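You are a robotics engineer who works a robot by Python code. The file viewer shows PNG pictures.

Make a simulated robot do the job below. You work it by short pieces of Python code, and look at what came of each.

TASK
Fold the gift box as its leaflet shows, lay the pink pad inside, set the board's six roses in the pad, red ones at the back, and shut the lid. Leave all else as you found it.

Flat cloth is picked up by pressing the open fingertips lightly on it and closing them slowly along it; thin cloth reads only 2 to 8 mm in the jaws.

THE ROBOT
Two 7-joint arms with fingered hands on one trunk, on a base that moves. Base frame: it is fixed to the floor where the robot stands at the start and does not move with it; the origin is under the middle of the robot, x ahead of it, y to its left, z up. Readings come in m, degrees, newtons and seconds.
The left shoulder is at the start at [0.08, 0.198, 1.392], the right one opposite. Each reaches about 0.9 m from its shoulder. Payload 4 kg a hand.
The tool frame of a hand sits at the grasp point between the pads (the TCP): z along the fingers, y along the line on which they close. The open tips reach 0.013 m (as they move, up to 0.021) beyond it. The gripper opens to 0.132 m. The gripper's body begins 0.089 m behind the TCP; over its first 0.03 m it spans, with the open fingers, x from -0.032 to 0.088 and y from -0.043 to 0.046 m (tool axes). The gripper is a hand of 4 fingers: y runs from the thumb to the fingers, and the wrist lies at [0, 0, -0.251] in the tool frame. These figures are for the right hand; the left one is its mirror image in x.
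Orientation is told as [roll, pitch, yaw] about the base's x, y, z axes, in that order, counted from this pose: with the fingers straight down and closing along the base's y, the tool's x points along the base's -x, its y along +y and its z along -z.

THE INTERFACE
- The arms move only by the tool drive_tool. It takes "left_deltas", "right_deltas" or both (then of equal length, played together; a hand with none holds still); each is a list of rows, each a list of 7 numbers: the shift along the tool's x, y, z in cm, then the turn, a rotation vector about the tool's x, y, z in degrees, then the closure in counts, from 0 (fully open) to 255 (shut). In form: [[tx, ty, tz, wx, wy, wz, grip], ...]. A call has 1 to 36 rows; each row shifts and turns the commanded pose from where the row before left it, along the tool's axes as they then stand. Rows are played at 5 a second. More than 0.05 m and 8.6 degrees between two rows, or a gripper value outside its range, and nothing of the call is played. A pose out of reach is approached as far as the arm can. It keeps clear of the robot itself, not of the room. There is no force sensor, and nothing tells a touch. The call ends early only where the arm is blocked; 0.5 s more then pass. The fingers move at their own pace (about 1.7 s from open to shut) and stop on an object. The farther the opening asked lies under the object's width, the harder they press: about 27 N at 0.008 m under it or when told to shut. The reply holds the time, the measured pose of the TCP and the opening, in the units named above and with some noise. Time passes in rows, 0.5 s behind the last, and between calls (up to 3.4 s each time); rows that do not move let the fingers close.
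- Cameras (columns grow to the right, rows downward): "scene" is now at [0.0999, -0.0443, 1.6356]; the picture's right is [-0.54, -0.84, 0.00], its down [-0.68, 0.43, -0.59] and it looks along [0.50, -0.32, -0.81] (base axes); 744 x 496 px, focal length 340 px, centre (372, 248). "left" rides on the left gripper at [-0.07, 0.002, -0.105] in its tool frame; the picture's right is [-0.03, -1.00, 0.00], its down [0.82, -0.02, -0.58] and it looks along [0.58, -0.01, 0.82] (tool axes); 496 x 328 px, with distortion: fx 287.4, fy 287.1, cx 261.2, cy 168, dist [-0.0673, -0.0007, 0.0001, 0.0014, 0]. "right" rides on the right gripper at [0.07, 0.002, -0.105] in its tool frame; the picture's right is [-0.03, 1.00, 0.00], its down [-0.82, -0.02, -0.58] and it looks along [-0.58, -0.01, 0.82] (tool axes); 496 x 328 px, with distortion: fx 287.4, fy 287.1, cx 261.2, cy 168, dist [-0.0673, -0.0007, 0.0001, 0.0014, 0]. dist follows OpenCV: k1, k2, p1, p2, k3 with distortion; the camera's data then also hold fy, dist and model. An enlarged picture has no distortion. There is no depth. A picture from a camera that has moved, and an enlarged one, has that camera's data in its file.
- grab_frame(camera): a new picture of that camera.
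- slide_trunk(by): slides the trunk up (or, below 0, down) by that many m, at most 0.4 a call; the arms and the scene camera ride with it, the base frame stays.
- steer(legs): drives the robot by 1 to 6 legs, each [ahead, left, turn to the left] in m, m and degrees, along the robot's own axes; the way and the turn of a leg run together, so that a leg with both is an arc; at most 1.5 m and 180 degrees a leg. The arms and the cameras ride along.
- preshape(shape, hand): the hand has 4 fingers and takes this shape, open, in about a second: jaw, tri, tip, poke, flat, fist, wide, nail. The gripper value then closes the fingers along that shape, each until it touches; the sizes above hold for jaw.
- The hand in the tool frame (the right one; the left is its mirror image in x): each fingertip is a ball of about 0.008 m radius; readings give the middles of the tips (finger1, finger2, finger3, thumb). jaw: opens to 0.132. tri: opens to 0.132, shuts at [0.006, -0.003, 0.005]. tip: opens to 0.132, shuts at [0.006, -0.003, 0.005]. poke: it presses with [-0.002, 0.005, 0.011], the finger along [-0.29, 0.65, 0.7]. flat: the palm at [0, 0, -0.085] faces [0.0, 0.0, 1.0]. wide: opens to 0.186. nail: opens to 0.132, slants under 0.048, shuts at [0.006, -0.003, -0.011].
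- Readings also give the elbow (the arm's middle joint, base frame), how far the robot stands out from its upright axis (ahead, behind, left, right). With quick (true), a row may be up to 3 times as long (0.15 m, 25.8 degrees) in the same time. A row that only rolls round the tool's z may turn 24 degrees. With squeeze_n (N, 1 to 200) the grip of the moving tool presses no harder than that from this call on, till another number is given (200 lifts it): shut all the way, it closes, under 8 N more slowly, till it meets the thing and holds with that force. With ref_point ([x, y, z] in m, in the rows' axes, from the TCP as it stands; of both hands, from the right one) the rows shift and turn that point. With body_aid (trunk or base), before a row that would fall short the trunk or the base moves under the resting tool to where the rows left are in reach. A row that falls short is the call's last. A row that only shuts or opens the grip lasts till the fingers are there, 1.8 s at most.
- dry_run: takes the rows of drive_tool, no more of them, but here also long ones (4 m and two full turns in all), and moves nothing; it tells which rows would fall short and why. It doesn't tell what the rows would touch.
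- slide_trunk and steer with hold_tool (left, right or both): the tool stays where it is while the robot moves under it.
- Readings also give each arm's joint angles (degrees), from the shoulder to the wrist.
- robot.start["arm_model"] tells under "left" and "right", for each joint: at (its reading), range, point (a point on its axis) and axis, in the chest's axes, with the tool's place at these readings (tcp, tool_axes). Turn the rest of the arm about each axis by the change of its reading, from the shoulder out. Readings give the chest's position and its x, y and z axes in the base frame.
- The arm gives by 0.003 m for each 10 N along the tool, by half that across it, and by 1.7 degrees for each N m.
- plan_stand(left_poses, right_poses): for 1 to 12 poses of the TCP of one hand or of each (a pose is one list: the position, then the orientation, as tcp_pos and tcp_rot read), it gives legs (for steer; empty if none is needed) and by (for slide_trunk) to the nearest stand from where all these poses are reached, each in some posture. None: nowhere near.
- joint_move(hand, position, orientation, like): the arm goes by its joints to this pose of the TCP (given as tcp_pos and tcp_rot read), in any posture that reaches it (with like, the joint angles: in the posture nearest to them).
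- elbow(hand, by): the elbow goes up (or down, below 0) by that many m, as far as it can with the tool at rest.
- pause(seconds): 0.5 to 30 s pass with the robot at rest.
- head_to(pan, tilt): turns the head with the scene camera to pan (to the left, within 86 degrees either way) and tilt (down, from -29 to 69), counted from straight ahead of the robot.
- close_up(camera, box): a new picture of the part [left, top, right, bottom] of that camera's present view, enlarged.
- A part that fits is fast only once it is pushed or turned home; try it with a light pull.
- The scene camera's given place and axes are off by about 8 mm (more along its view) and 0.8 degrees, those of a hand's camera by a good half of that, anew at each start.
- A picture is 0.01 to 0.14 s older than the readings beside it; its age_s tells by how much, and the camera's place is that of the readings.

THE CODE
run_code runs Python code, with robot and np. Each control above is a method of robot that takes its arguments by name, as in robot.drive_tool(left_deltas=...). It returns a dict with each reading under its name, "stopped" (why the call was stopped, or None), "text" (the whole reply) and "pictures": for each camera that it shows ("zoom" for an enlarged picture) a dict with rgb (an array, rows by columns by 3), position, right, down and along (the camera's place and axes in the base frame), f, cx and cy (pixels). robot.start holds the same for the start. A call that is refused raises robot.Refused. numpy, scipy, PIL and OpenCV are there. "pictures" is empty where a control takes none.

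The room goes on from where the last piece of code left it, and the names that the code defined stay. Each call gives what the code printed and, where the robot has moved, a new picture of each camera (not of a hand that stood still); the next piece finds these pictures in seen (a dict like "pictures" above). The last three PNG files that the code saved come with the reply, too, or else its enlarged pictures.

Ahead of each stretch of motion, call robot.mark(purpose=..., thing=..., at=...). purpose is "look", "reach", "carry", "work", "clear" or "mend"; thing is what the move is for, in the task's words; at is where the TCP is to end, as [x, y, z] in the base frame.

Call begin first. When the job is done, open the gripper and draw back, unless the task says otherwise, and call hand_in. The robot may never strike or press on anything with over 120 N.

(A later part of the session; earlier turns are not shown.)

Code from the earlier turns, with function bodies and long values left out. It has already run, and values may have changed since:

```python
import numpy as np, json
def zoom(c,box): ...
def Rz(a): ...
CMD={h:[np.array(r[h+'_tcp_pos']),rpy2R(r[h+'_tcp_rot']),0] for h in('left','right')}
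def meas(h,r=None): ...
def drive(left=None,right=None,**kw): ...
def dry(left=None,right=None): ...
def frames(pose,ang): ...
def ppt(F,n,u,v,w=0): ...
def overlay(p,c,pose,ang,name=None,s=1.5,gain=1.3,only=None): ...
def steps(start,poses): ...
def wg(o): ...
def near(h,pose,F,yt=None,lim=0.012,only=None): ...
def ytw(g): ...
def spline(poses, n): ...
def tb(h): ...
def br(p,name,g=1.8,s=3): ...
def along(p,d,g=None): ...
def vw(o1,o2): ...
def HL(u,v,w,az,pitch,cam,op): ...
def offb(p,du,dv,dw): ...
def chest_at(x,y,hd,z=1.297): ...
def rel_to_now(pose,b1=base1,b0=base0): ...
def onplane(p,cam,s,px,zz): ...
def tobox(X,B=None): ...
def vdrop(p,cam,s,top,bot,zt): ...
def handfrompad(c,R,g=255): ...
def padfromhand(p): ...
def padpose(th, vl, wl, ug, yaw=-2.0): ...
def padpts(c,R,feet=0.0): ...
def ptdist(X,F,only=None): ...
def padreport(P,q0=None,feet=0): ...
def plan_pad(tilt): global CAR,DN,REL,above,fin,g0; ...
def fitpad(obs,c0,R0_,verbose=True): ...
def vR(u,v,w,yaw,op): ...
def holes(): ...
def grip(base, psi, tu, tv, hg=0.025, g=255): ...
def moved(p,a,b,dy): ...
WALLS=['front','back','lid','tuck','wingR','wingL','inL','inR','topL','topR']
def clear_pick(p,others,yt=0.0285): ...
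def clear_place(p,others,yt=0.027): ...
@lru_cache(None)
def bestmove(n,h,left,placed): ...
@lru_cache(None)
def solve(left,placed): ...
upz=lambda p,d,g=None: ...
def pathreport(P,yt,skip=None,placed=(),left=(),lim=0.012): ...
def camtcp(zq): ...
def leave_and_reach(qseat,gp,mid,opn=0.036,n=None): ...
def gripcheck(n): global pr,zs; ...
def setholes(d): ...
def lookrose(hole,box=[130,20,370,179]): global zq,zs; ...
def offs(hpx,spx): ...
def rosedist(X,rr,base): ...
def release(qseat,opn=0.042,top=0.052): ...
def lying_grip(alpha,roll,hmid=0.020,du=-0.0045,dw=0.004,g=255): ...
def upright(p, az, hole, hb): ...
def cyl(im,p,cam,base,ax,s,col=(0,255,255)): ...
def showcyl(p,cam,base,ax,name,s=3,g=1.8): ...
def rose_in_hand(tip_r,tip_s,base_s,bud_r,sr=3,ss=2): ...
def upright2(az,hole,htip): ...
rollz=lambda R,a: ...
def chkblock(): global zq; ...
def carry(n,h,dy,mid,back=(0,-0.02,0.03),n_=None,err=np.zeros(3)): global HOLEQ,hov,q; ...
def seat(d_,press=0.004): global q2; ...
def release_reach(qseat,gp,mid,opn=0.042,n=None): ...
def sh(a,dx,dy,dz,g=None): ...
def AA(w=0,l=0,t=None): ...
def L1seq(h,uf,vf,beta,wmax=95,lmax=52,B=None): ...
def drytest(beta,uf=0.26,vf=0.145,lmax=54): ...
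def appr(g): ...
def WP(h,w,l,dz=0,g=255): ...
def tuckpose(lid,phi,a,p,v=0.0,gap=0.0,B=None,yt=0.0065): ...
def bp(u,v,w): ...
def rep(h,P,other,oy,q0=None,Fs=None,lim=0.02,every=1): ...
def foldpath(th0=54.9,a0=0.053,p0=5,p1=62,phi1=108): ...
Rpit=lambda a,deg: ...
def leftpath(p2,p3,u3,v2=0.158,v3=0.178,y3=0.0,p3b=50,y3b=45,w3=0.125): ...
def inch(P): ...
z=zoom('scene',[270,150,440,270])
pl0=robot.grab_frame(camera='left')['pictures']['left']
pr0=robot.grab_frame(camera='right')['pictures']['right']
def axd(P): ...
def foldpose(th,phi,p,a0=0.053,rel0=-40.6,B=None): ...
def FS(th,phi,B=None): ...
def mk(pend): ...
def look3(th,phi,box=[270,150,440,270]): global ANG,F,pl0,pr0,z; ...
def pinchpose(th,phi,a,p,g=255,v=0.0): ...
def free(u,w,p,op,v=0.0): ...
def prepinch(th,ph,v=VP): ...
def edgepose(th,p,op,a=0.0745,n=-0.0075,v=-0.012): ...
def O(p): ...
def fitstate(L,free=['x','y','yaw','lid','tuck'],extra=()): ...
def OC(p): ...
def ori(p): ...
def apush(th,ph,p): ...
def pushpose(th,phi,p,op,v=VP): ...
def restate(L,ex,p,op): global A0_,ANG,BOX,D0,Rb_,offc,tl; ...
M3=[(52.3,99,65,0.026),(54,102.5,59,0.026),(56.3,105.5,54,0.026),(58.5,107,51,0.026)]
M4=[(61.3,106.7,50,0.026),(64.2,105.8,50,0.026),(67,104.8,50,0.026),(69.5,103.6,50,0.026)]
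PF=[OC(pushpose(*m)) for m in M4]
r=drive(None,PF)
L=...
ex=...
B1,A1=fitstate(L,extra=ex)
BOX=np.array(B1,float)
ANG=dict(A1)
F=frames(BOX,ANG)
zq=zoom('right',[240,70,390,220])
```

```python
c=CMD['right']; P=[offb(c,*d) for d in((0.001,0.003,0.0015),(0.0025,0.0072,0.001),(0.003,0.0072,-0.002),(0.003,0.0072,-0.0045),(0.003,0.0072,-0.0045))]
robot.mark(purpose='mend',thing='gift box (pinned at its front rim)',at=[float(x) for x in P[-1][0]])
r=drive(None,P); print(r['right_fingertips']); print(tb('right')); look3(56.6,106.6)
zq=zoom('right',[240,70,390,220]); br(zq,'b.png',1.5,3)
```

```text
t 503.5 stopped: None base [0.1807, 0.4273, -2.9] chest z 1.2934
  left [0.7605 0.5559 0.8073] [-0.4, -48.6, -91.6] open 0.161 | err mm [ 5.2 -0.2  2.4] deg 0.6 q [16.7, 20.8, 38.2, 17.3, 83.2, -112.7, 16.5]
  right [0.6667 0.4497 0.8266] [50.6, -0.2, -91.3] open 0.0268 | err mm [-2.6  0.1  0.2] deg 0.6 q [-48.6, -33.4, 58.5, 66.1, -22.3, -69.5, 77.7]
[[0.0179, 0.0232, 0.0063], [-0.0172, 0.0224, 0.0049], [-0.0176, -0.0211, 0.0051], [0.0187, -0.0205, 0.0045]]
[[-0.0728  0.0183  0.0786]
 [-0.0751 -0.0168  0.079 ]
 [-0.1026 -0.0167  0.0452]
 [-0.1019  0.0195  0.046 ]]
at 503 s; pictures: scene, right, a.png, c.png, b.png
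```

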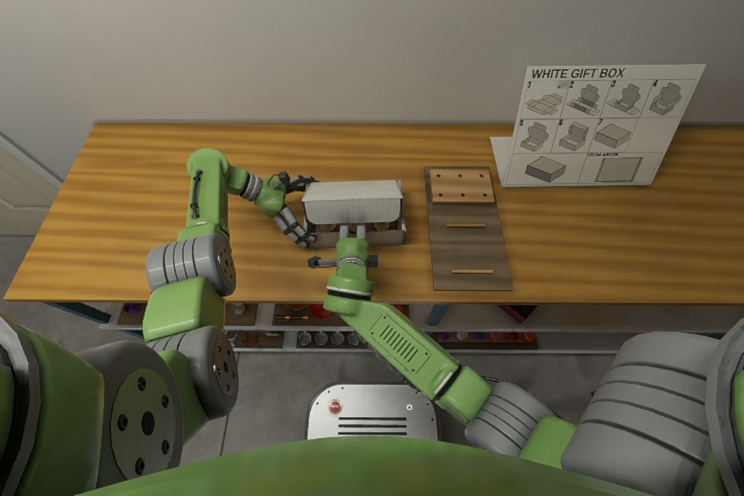

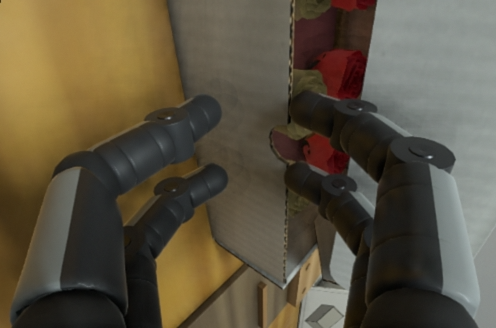

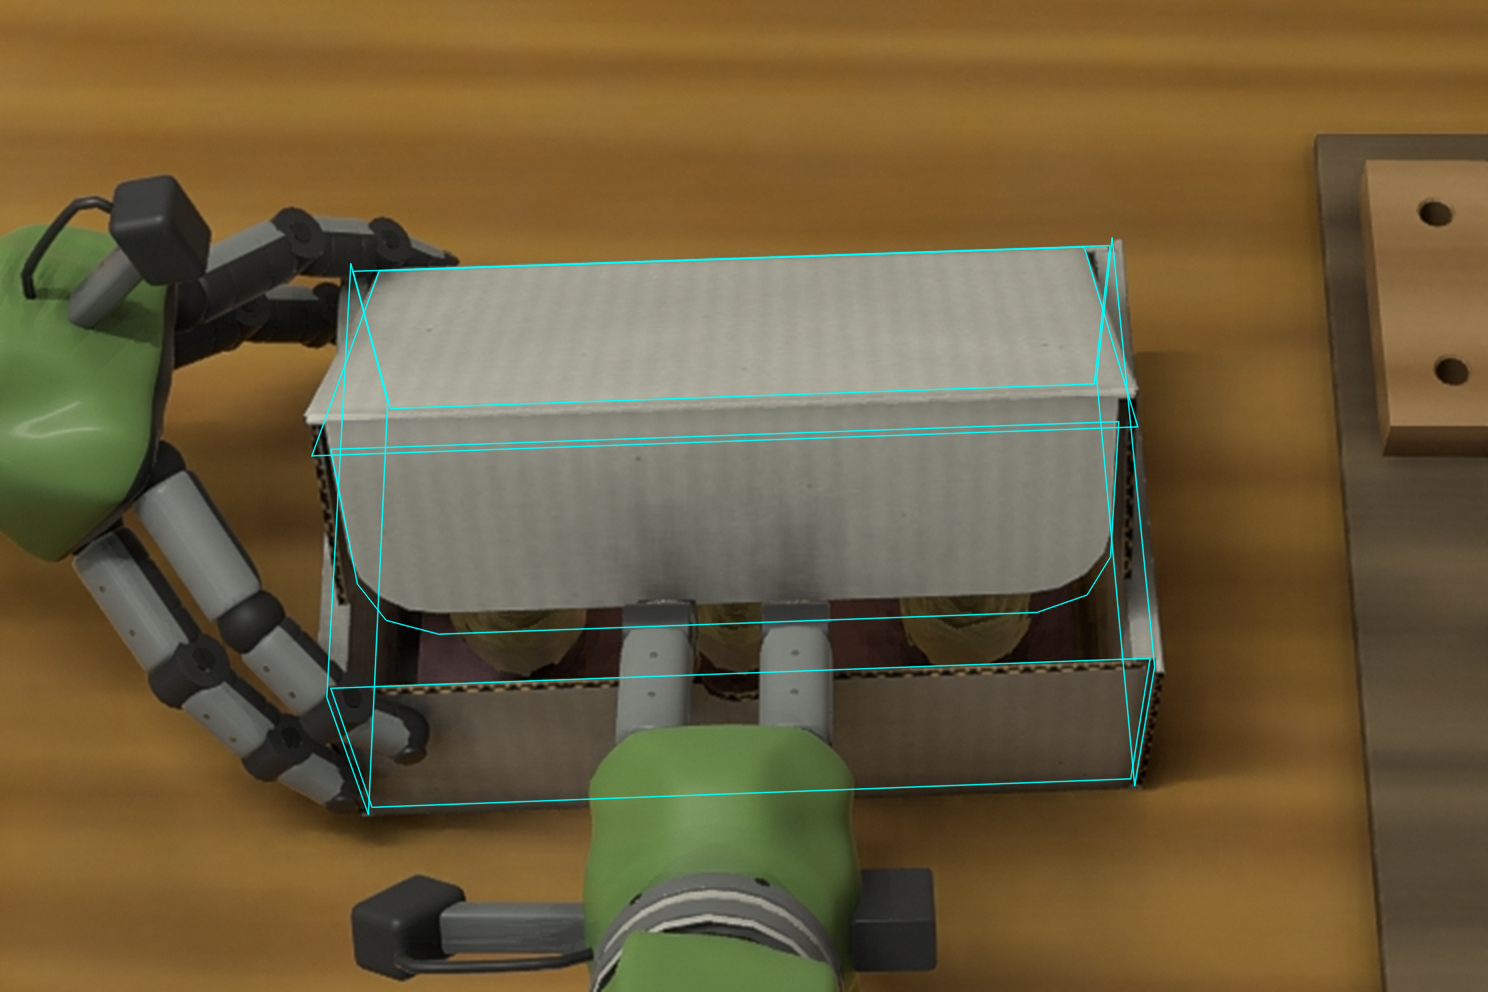

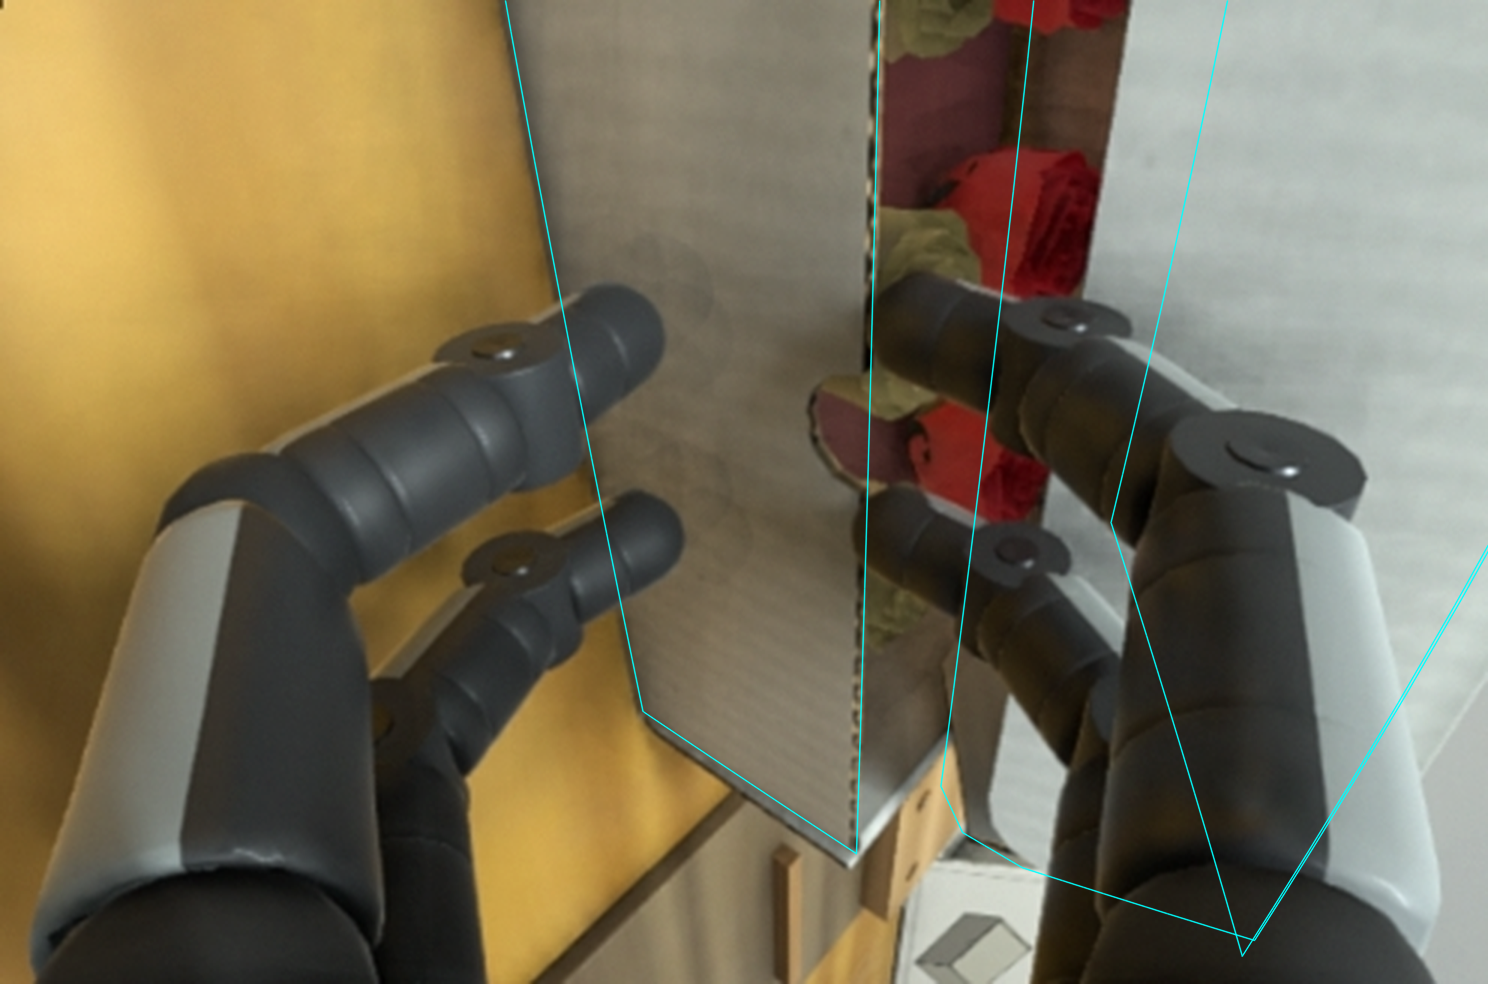

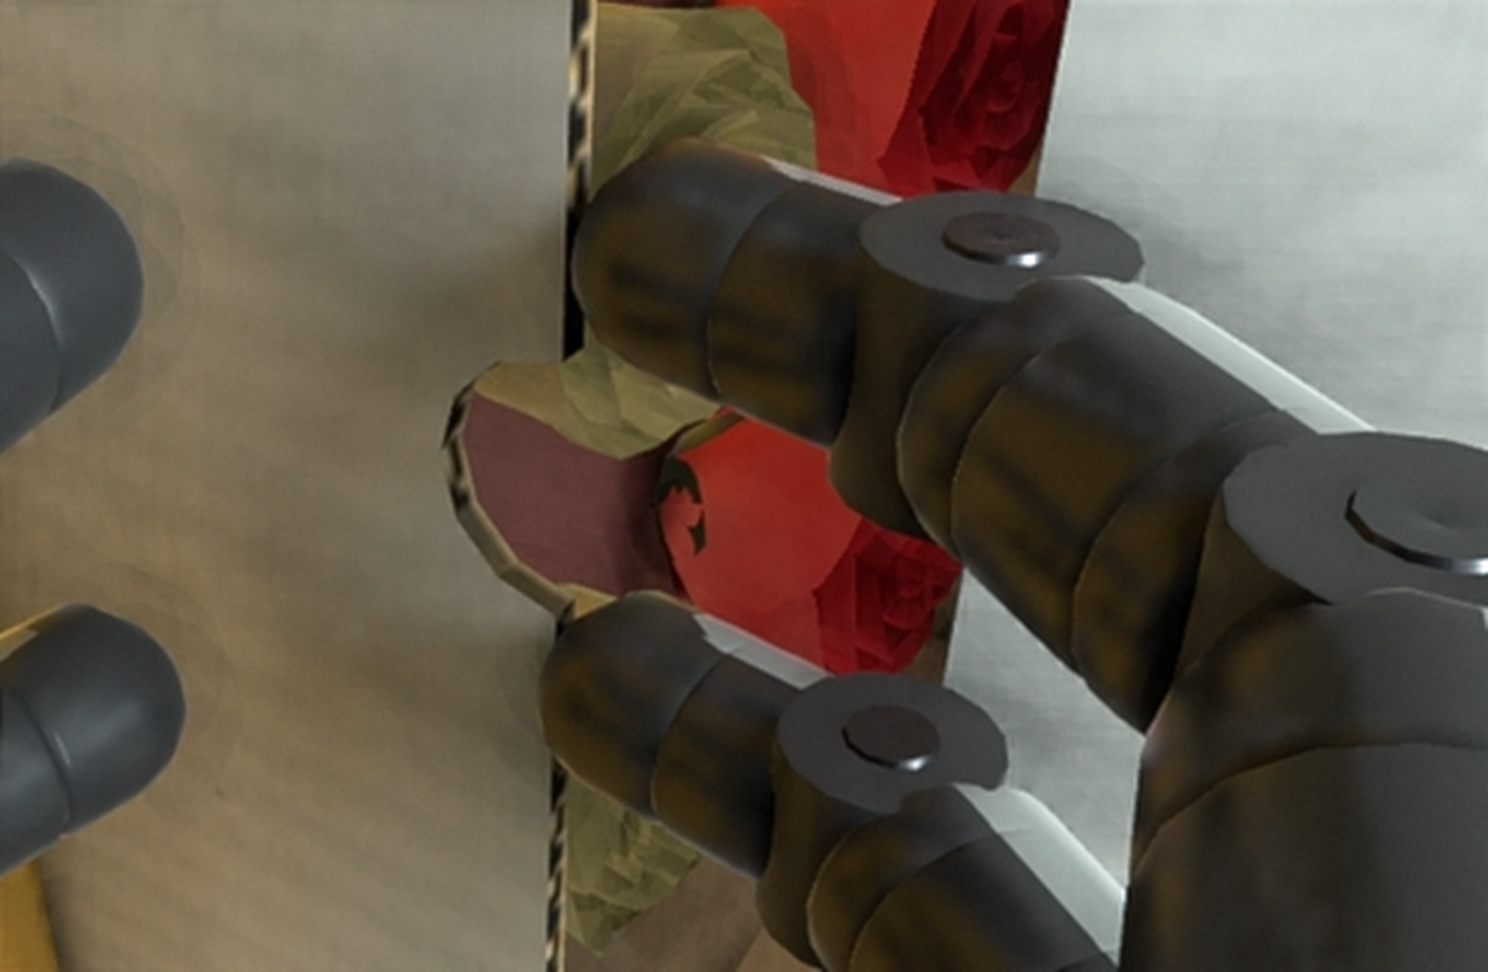

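```python
z_old=z; look3(52,106)
L=[('sb',(1118,241)),('sf',(1161,670)),('cl',(307,418)),('cr',(1137,391)),('te',(470,613)),('te',(980,593)),('hi',(500,265)),('hi',(1000,247)),('ft',(450,689)),('ft',(1000,669)),('fb',(450,810)),('fb',(1000,791))]
znew=z; z=z_old; B1,A1=fitstate(L); z=znew
BOX=np.array(B1,float); ANG=dict(A1); Rb_=Rz(BOX[3]); F=frames(BOX,ANG)
print('tip',np.round(tobox(ppt(F,'tuck',0.366,0,-0.001)),4))
overlay(z,'scene',BOX,ANG,'a.png',2,gain=1.0,only=['lid','tuck','front','back','sideL','sideR']); overlay(pr0,'right',BOX,ANG,'c.png',3,gain=1.2,only=['lid','tuck','front'])
```

```text
{'x': np.float64(758.9), 'y': np.float64(448.3), 'yaw': np.float64(-0.3), 'lid': np.float64(52.8), 'tuck': np.float64(107.9)} res mm [-0.2 -0.4 -0.6 -0.3  0.1  0.1  0.7  0.1  0.4 -0.4  0.1 -0.5  0.3  0.  -0.3 -0.2]
tip [-0.0651  0.      0.0974]
at 503 s; pictures: a.png, c.png
```

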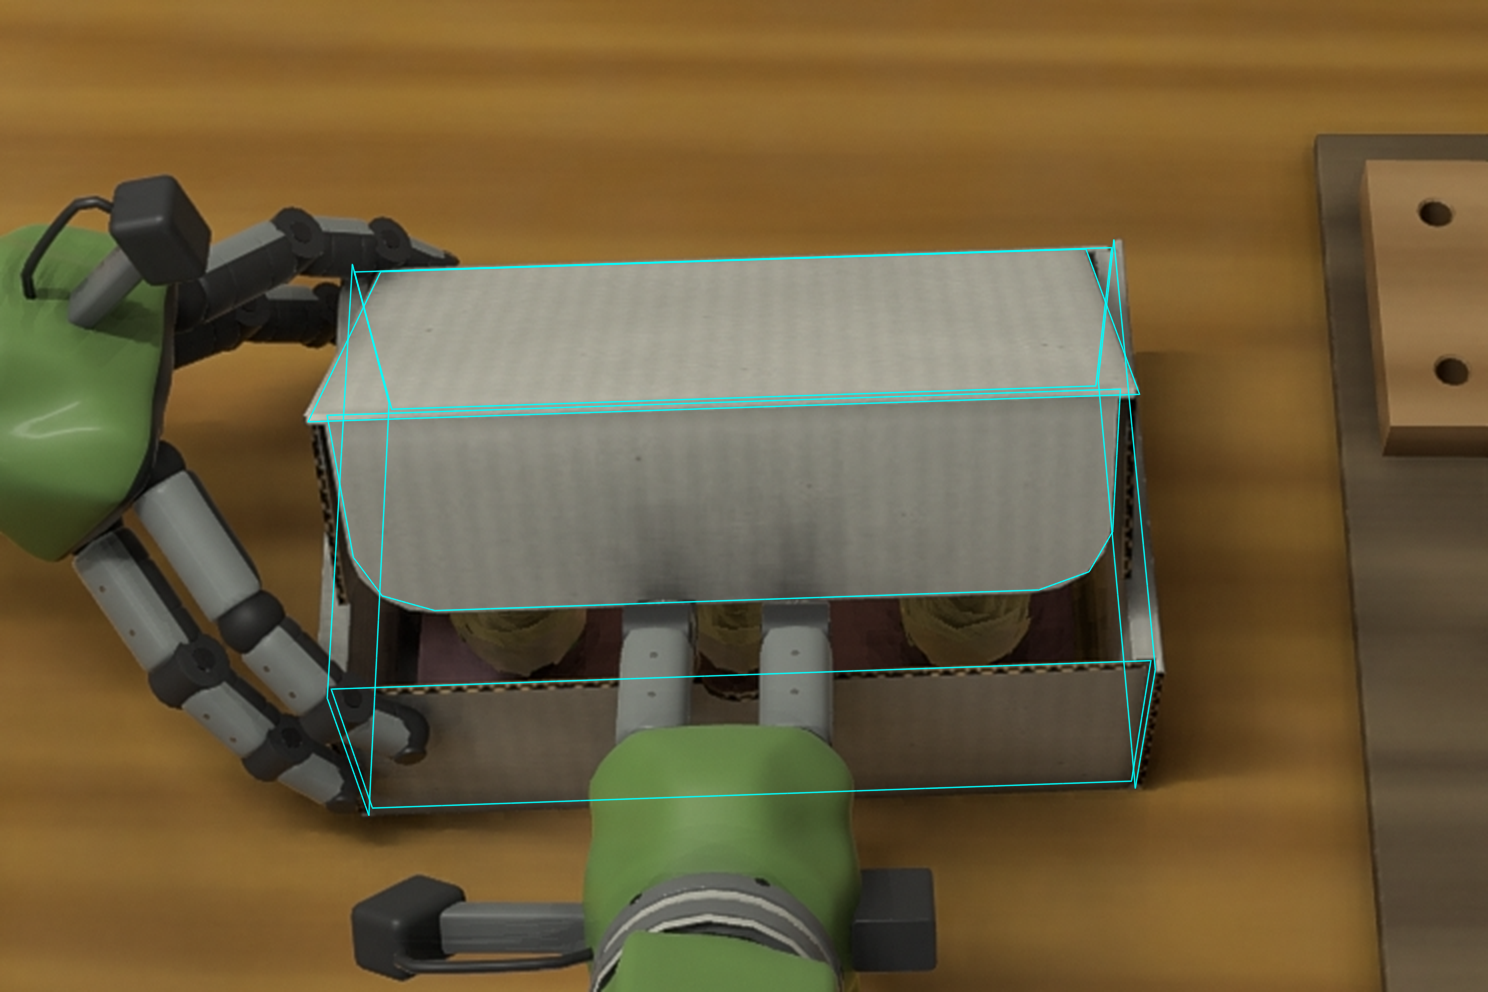

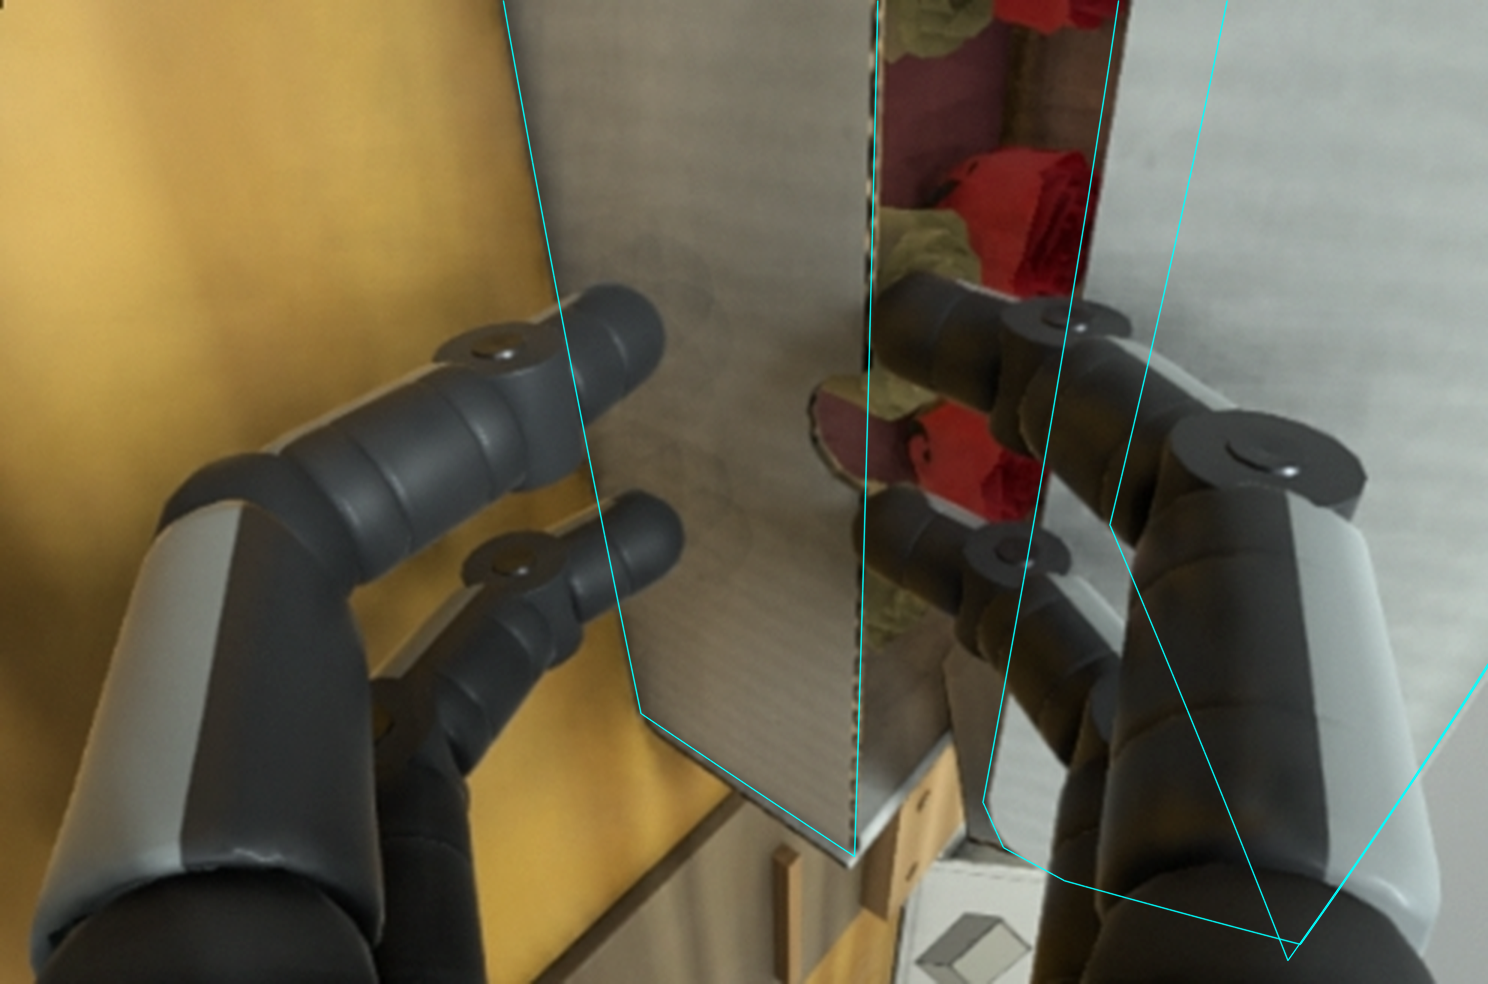

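```python
za=zoom('scene',[334,205,374,240]); br(za,'a.png',1.5,1.5)
zb=zoom('scene',[296,190,336,232]); br(zb,'b.png',1.5,1.5)
zc=zoom('right',[270,180,390,310]); br(zc,'c.png',1.6,3)
```

```text
at 503 s; pictures: a.png, b.png, c.png
```

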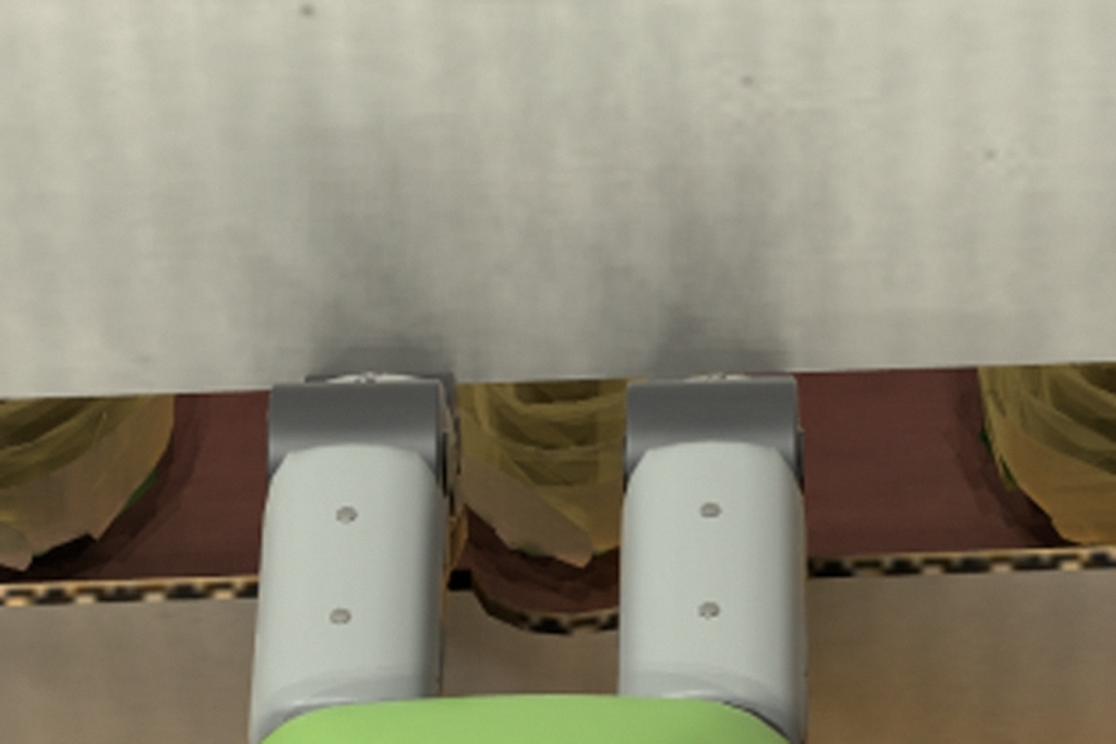

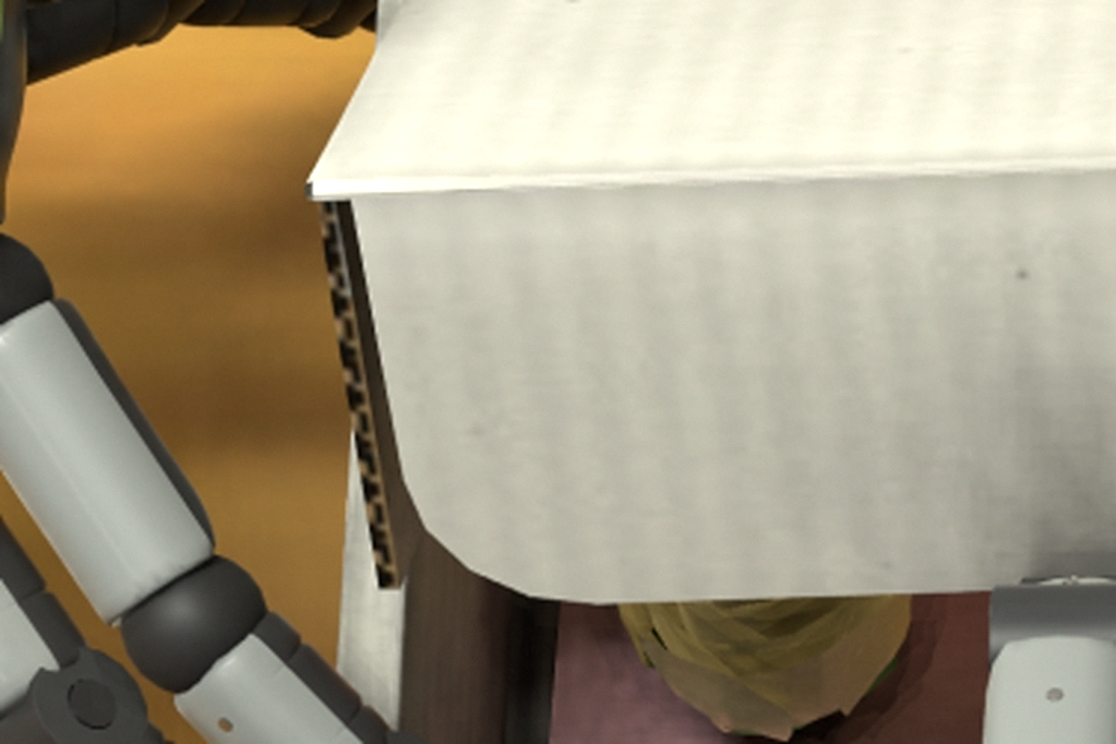

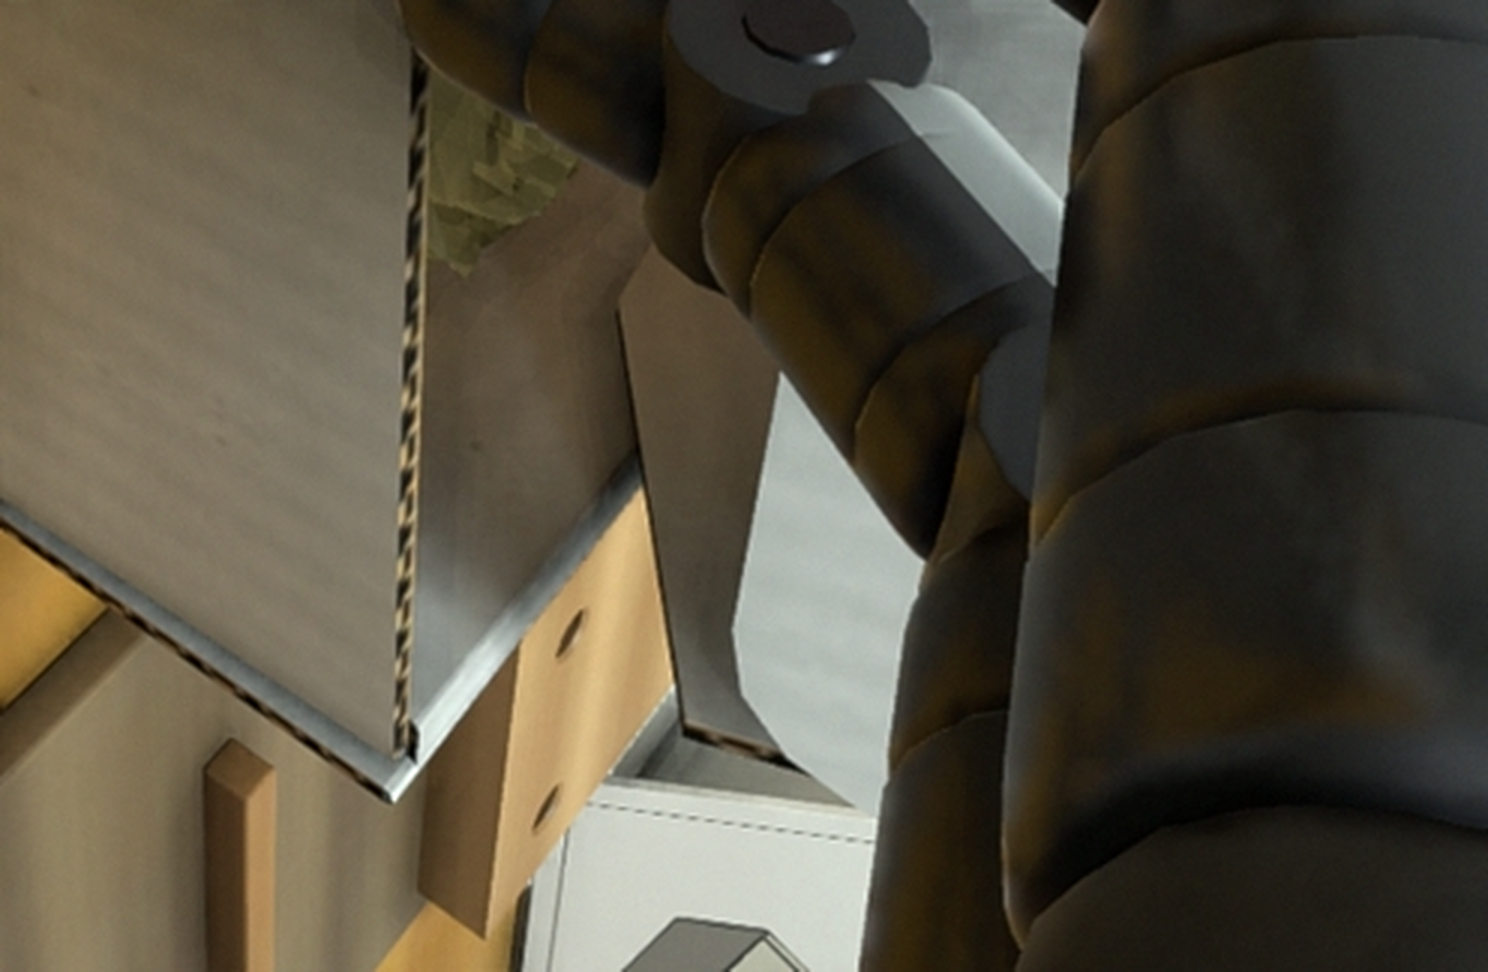

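```python
def lidpress(th,s=0.112,v=0.07,pit=55,gap=0.0):
    R,t=FS(th,100)['lid']; ball=R@np.array([0.15+s,v,-0.002-0.008-gap])+t
    Rr=HL(0,0,0,0,pit,0,0)[1]; return [ball-Rr@np.array([0.018,-0.005,0.0045]),Rr,255]
Rr=HL(0,0,0,0,55,0,0)[1]; print(np.round(Rb_.T@Rr,2))
lo=[CMD['left'][0],CMD['left'][1],0]; c1=lidpress(52.8,gap=0.012); print(tobox(c1[0]),tobox(lo[0]))
k=[along(lo,-0.045),list(HL(-0.012,0.155,0.135,0,46,0,0.06)),list(HL(-0.012,0.115,0.187,0,52,0,0.0)),c1]
PG=[lo,along(lo,-0.008),along(lo,-0.024),k[0]]+spline(k,None); steps(CMD['left'],PG)
RM=list(meas('right'))+[wg(0.026)]
oG=rep('left',PG,RM,0.022)
ths=[55,59,63,67,70,76,82,87,90,91.5]
PH=[lidpress(t) for t in ths]; oH=rep('left',PH,RM,0.022,q0=oG[-1][0],Fs=[FS(t,100) for t in ths])
d=dry(PG+PH,None)
```

```text
[[-0.    1.    0.  ]
 [ 0.82 -0.   -0.57]
 [-0.57  0.   -0.82]]
[0.0034 0.0578 0.1709] [-0.0043  0.1078  0.043 ]
max step cm 3.7 deg 2.9
0 [-0.004  0.108  0.043] [  17   21   38   17   84 -113   16] e0.0 g-0.10 {'front': 13, 'back': 5, 'lid': 7, 'sideL': 3, 'topL': 5, 'inL': 8, 'wingL': 9} hh 0.072 wr [0.76 0.75 0.97]
1 [-0.004  0.114  0.048] [  17   20   39   17   84 -114   17] e0.0 g-0.10 {'front': 18, 'back': 9, 'lid': 10, 'sideL': 7, 'topL': 10, 'inL': 12, 'wingL': 13} hh 0.073 wr [0.76 0.75 0.98]
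2 [-0.004  0.126  0.059] [  19   20   41   16   85 -117   18] e0.0 g-0.11 {'back': 13, 'lid': 15, 'sideL': 12, 'topL': 16, 'inL': 17, 'wingL': 18} hh 0.073 wr [0.76 0.76 0.99]
3 [-0.003  0.142  0.073] [  20   21   43   15   86 -120   19] e0.0 g-0.12 {} hh 0.076 wr [0.76 0.78 1.  ]
4 [-0.009  0.153  0.105] [  21   14   55   16   88 -125   26] e0.0 g-0.09 {} hh 0.087 wr [0.75 0.78 1.04]
5 [-0.012  0.155  0.134] [  21   10   64   16   88 -128   32] e0.0 g-0.06 {} hh 0.110 wr [0.75 0.78 1.08]
6 [-0.012  0.142  0.167] [  18    6   72   16   88 -131   39] e0.0 g-0.03 {'lid': 13, 'tuck': 17, 'wingL': 14} hh 0.113 wr [0.75 0.76 1.12]
7 [-0.012  0.117  0.187] [  14    4   78   18   86 -131   44] e0.0 g-0.02 {'lid': 19, 'wingL': 19} hh 0.112 wr [0.75 0.72 1.15]
8 [-0.007  0.09   0.185] [  10    3   77   19   83 -128   45] e0.0 g-0.01 {'lid': 14, 'tuck': 18, 'wingL': 16} hh 0.100 wr [0.75 0.69 1.15]
9 [0.003 0.058 0.171] [   6    5   73   20   78 -123   45] e0.0 g-0.01 {'lid': 10, 'tuck': 18} hh 0.091 wr [0.76 0.65 1.14]
0 [-0.007  0.058  0.158] [   6    2   74   22   77 -122   44] e0.0 g-0.00 {'lid': -2, 'tuck': 8, 'wingL': 18} hh 0.076 wr [0.75 0.65 1.13]
1 [-0.011  0.058  0.152] [   6    1   74   23   77 -122   43] e0.0 g-0.00 {'lid': -2, 'tuck': 10, 'wingL': 19} hh 0.069 wr [0.75 0.65 1.12]
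2 [-0.016  0.058  0.145] [   6   -1   74   24   77 -121   43] e0.0 g0.00 {'lid': -2, 'tuck': 11} hh 0.062 wr [0.74 0.65 1.11]
3 [-0.019  0.058  0.138] [   6   -2   74   25   76 -120   42] e0.0 g0.00 {'lid': -2, 'tuck': 13} hh 0.056 wr [0.74 0.65 1.11]
4 [-0.022  0.058  0.133] [   6   -3   74   25   76 -120   41] e0.0 g0.01 {'lid': -1, 'tuck': 14} hh 0.052 wr [0.74 0.65 1.1 ]
5 [-0.026  0.058  0.122] [   6   -4   73   26   75 -119   40] e0.0 g0.01 {'lid': -1, 'tuck': 17} hh 0.043 wr [0.73 0.65 1.09]
6 [-0.029  0.058  0.111] [   6   -5   72   27   74 -117   39] e0.0 g0.01 {'lid': -1, 'tuck': 19} hh 0.036 wr [0.73 0.65 1.08]
7 [-0.031  0.058  0.101] [   6   -5   70   27   74 -116   37] e0.0 g0.01 {'lid': 0} hh 0.032 wr [0.73 0.65 1.07]
8 [-0.032  0.058  0.095] [   6   -5   70   27   73 -115   36] e0.0 g0.01 {'lid': 0} hh 0.030 wr [0.73 0.65 1.06]
9 [-0.032  0.058  0.092] [   6   -5   69   27   73 -115   36] e0.0 g0.01 {'lid': -1} hh 0.029 wr [0.73 0.65 1.06]
every row is in reach
left fingertips at the last pose, as now bent (base frame): [[0.811, 0.492, 0.866], [0.812, 0.52, 0.843], [0.646, 0.521, 0.844], [0.646, 0.492, 0.866]]
at 503 s; pictures: scene
```

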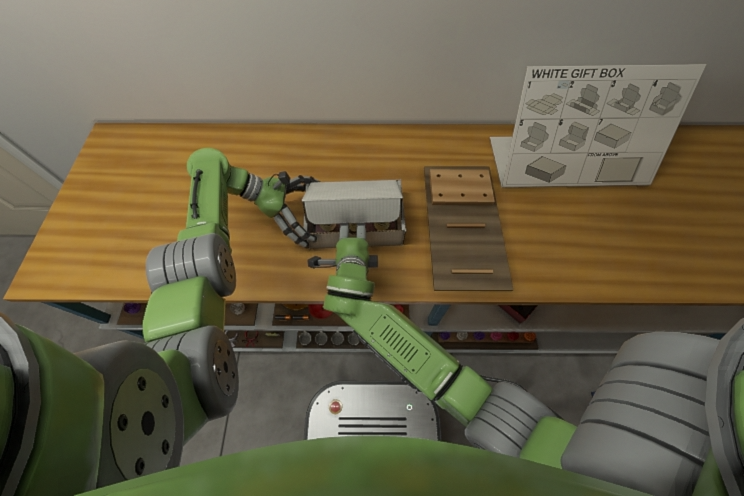

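```python
robot.mark(purpose='reach',thing='lid',at=[float(x) for x in c1[0]])
r=drive(PG[:4],None); look3(ANG['lid'],ANG['tuck']); print(tb('right'))
```

```text
t 505.8 stopped: None base [0.1807, 0.4273, -2.9] chest z 1.2945
  left [0.7585 0.589  0.8339] [0.2, -49.0, -92.4] open 0.1852 | err mm [ 1.9 -1.1 -0.5] deg 0.1 q [20.4, 20.8, 41.1, 17.7, 86.9, -120.3, 20.0]
  right [0.6671 0.4506 0.8279] [50.8, -0.3, -91.2] open 0.0261 | err mm [-2.2  1.   1.5] deg 0.9 q [-48.6, -33.6, 58.9, 65.6, -22.5, -69.2, 77.8]
[[-0.0734  0.0193  0.0798]
 [-0.075  -0.0162  0.079 ]
 [-0.1015 -0.0158  0.0465]
 [-0.101   0.0205  0.0472]]
at 506 s; pictures: scene, left, a.png, c.png
```

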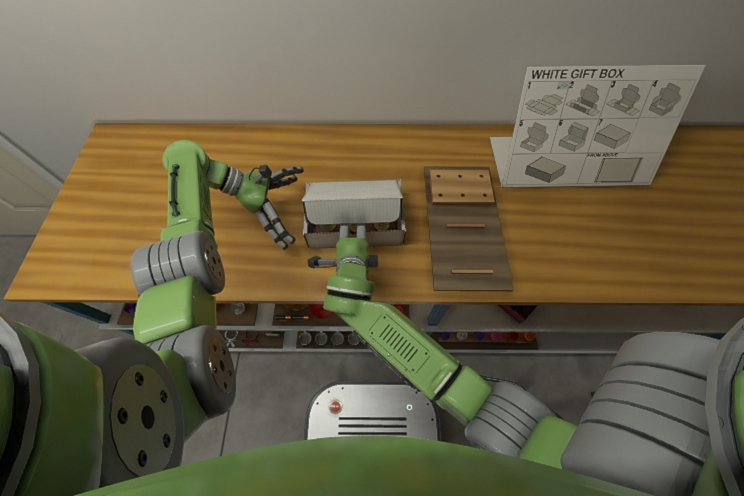

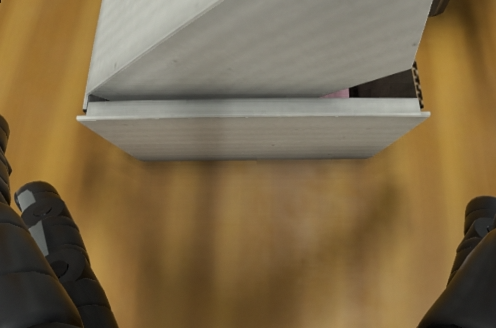

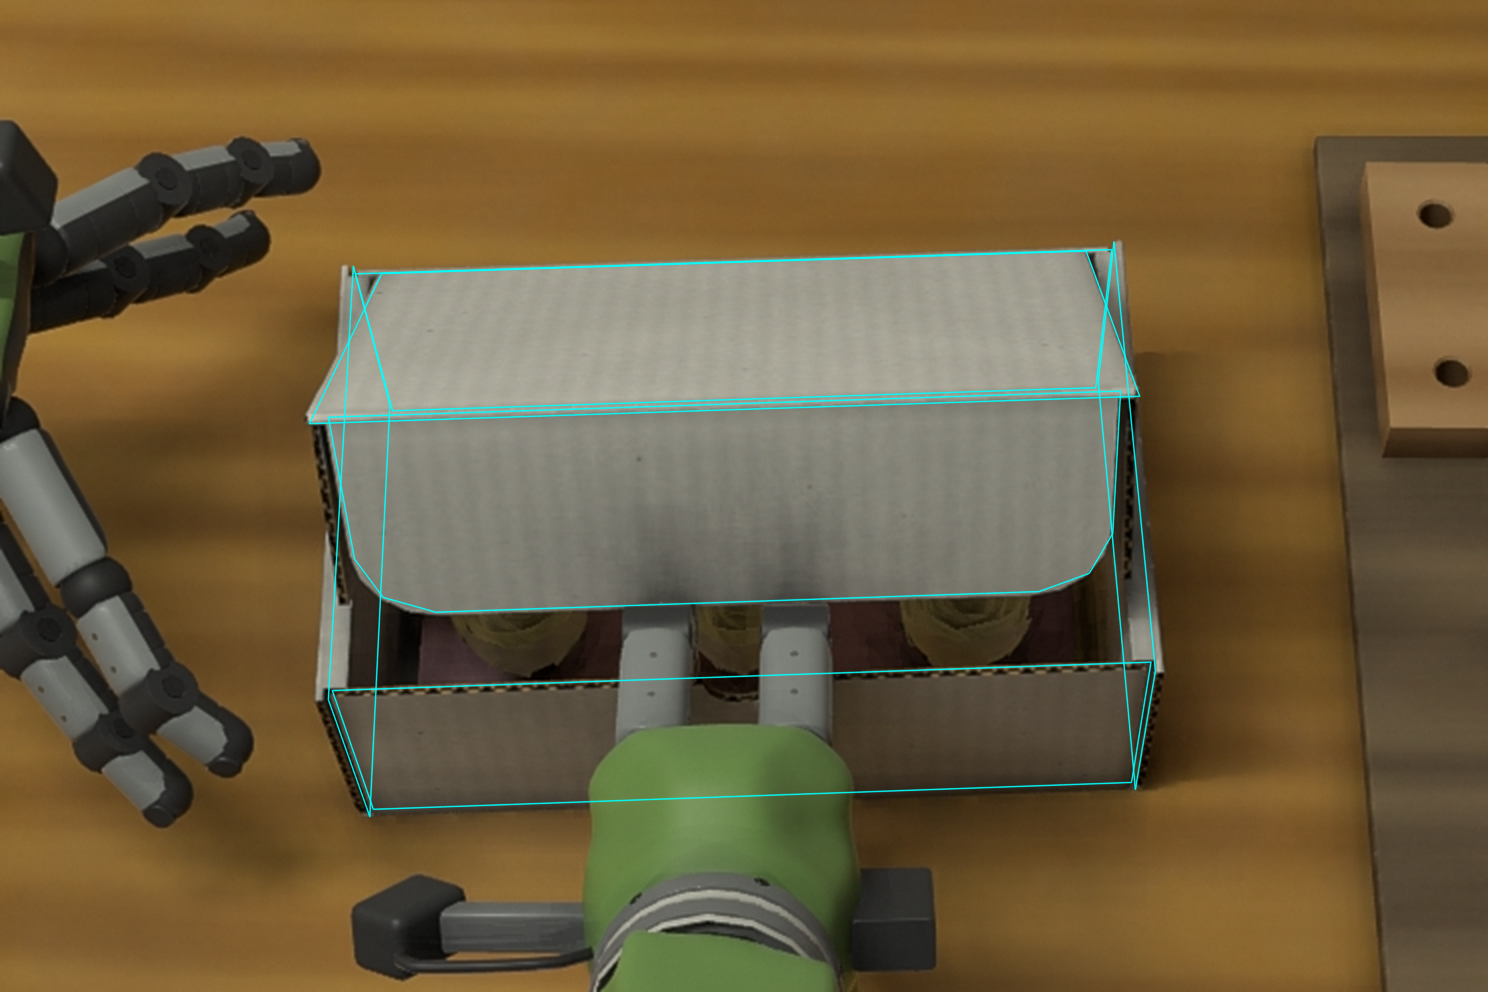

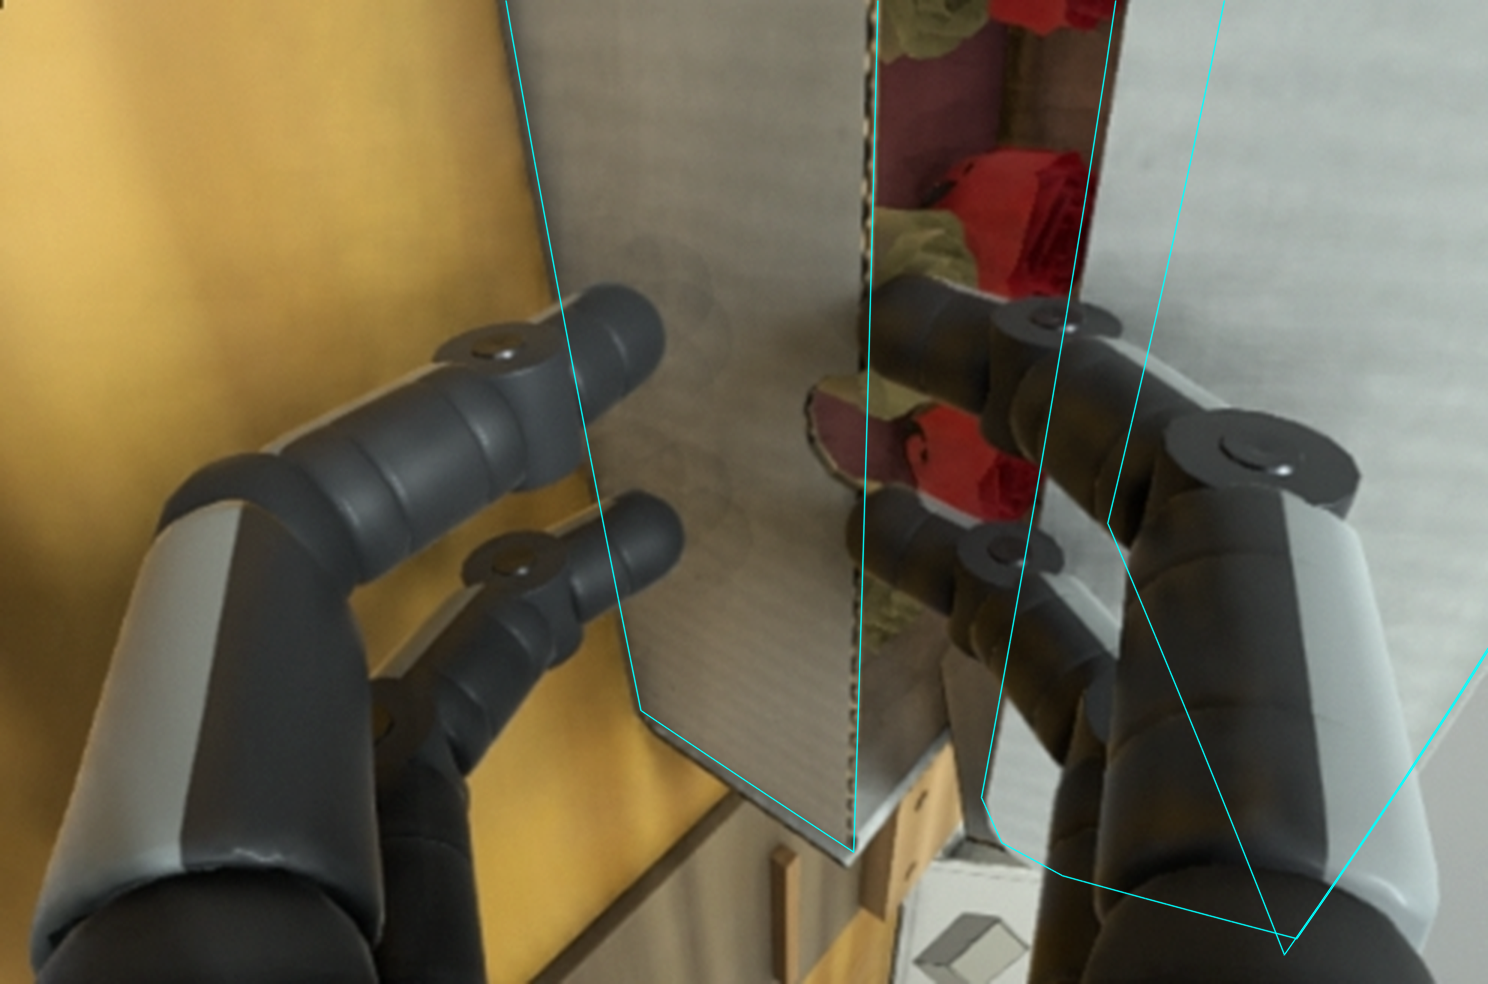

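```python
k=[CMD['left'],list(HL(-0.008,0.158,0.10,0,43,0,0.13)),list(HL(-0.01,0.158,0.15,0,47,0,0.05)),list(HL(-0.008,0.12,0.192,0,52,0,0.0)),list(HL(0.0,0.08,0.19,0,54,0,0.0)),c1]
PG2=spline(k,11); PH=[lidpress(t) for t in(53.5,56,59,61.5)]; steps(CMD['left'],PG2+PH)
# finger opening limited to its real pace
y=0.101
for a in PG2:
    y=max(ytw(a[2]),y-0.011); print(np.round(tobox(a[0]),3),round(y,3),{k_:v[0] for k_,v in near('left',a,F,y,0.02,WALLS+['sideL']).items()})
d=dry(PG2+PH,None)
if 'every row' in d['text']:
    r=drive(PG2,None,squeeze_n=15); print(r['left_fingertips'])
    if not r['stopped']:
        robot.mark(purpose='work',thing='lid',at=[float(x) for x in lidpress(91)[0]])
        r=drive(PH,None); look3(61.5,106)
```

```text
max step cm 2.2 deg 1.7
[-0.007  0.154  0.088] 0.09 {}
[-0.008  0.158  0.105] 0.079 {}
[-0.009  0.158  0.125] 0.068 {}
[-0.01   0.158  0.144] 0.057 {}
[-0.01   0.155  0.162] 0.046 {}
[-0.009  0.142  0.18 ] 0.035 {}
[-0.008  0.125  0.191] 0.024 {}
[-0.006  0.108  0.192] 0.013 {'lid': 19, 'wingL': 20}
[-0.002  0.088  0.191] 0.008 {}
[0.001 0.072 0.186] 0.008 {}
[0.003 0.058 0.171] 0.008 {'lid': 10, 'tuck': 18}
every row is in reach
left fingertips at the last pose, as now bent (base frame): [[0.849, 0.497, 0.929], [0.845, 0.524, 0.905], [0.645, 0.528, 0.908], [0.646, 0.499, 0.93]]
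t 508.5 stopped: None base [0.1807, 0.4273, -2.9] chest z 1.2935
  left [0.7657 0.5049 0.9328] [-0.3, -35.2, -90.3] open 0.0786 | err mm [ 3.1 -1.2  0. ] deg 0.3 q [5.9, 6.7, 69.9, 23.2, 79.5, -124.9, 46.7]
  right [0.6676 0.4507 0.8277] [50.6, -0.2, -91.2] open 0.0258 | err mm [-1.7  1.1  1.3] deg 0.6 q [-48.6, -34.1, 60.4, 64.4, -22.6, -69.1, 77.9]
[[-0.0182, 0.0423, 0.0057], [0.0188, 0.0426, 0.0061], [0.0179, -0.0514, 0.0053], [-0.0175, -0.047, 0.0064]]
t 509.9 stopped: None base [0.1807, 0.4273, -2.9] chest z 1.2933
  left [0.7493 0.5037 0.9148] [0.9, -34.9, -91.0] open 0.0566 | err mm [ 4.1 -2.5  5.2] deg 0.8 q [6.0, -0.1, 72.0, 27.3, 77.9, -122.7, 44.2]
  right [0.6671 0.4506 0.8276] [50.8, -0.3, -91.2] open 0.0251 | err mm [-2.2  1.   1.2] deg 0.9 q [-48.6, -34.0, 60.2, 64.3, -22.9, -68.9, 78.0]
at 510 s; pictures: scene, left, a.png, c.png
```

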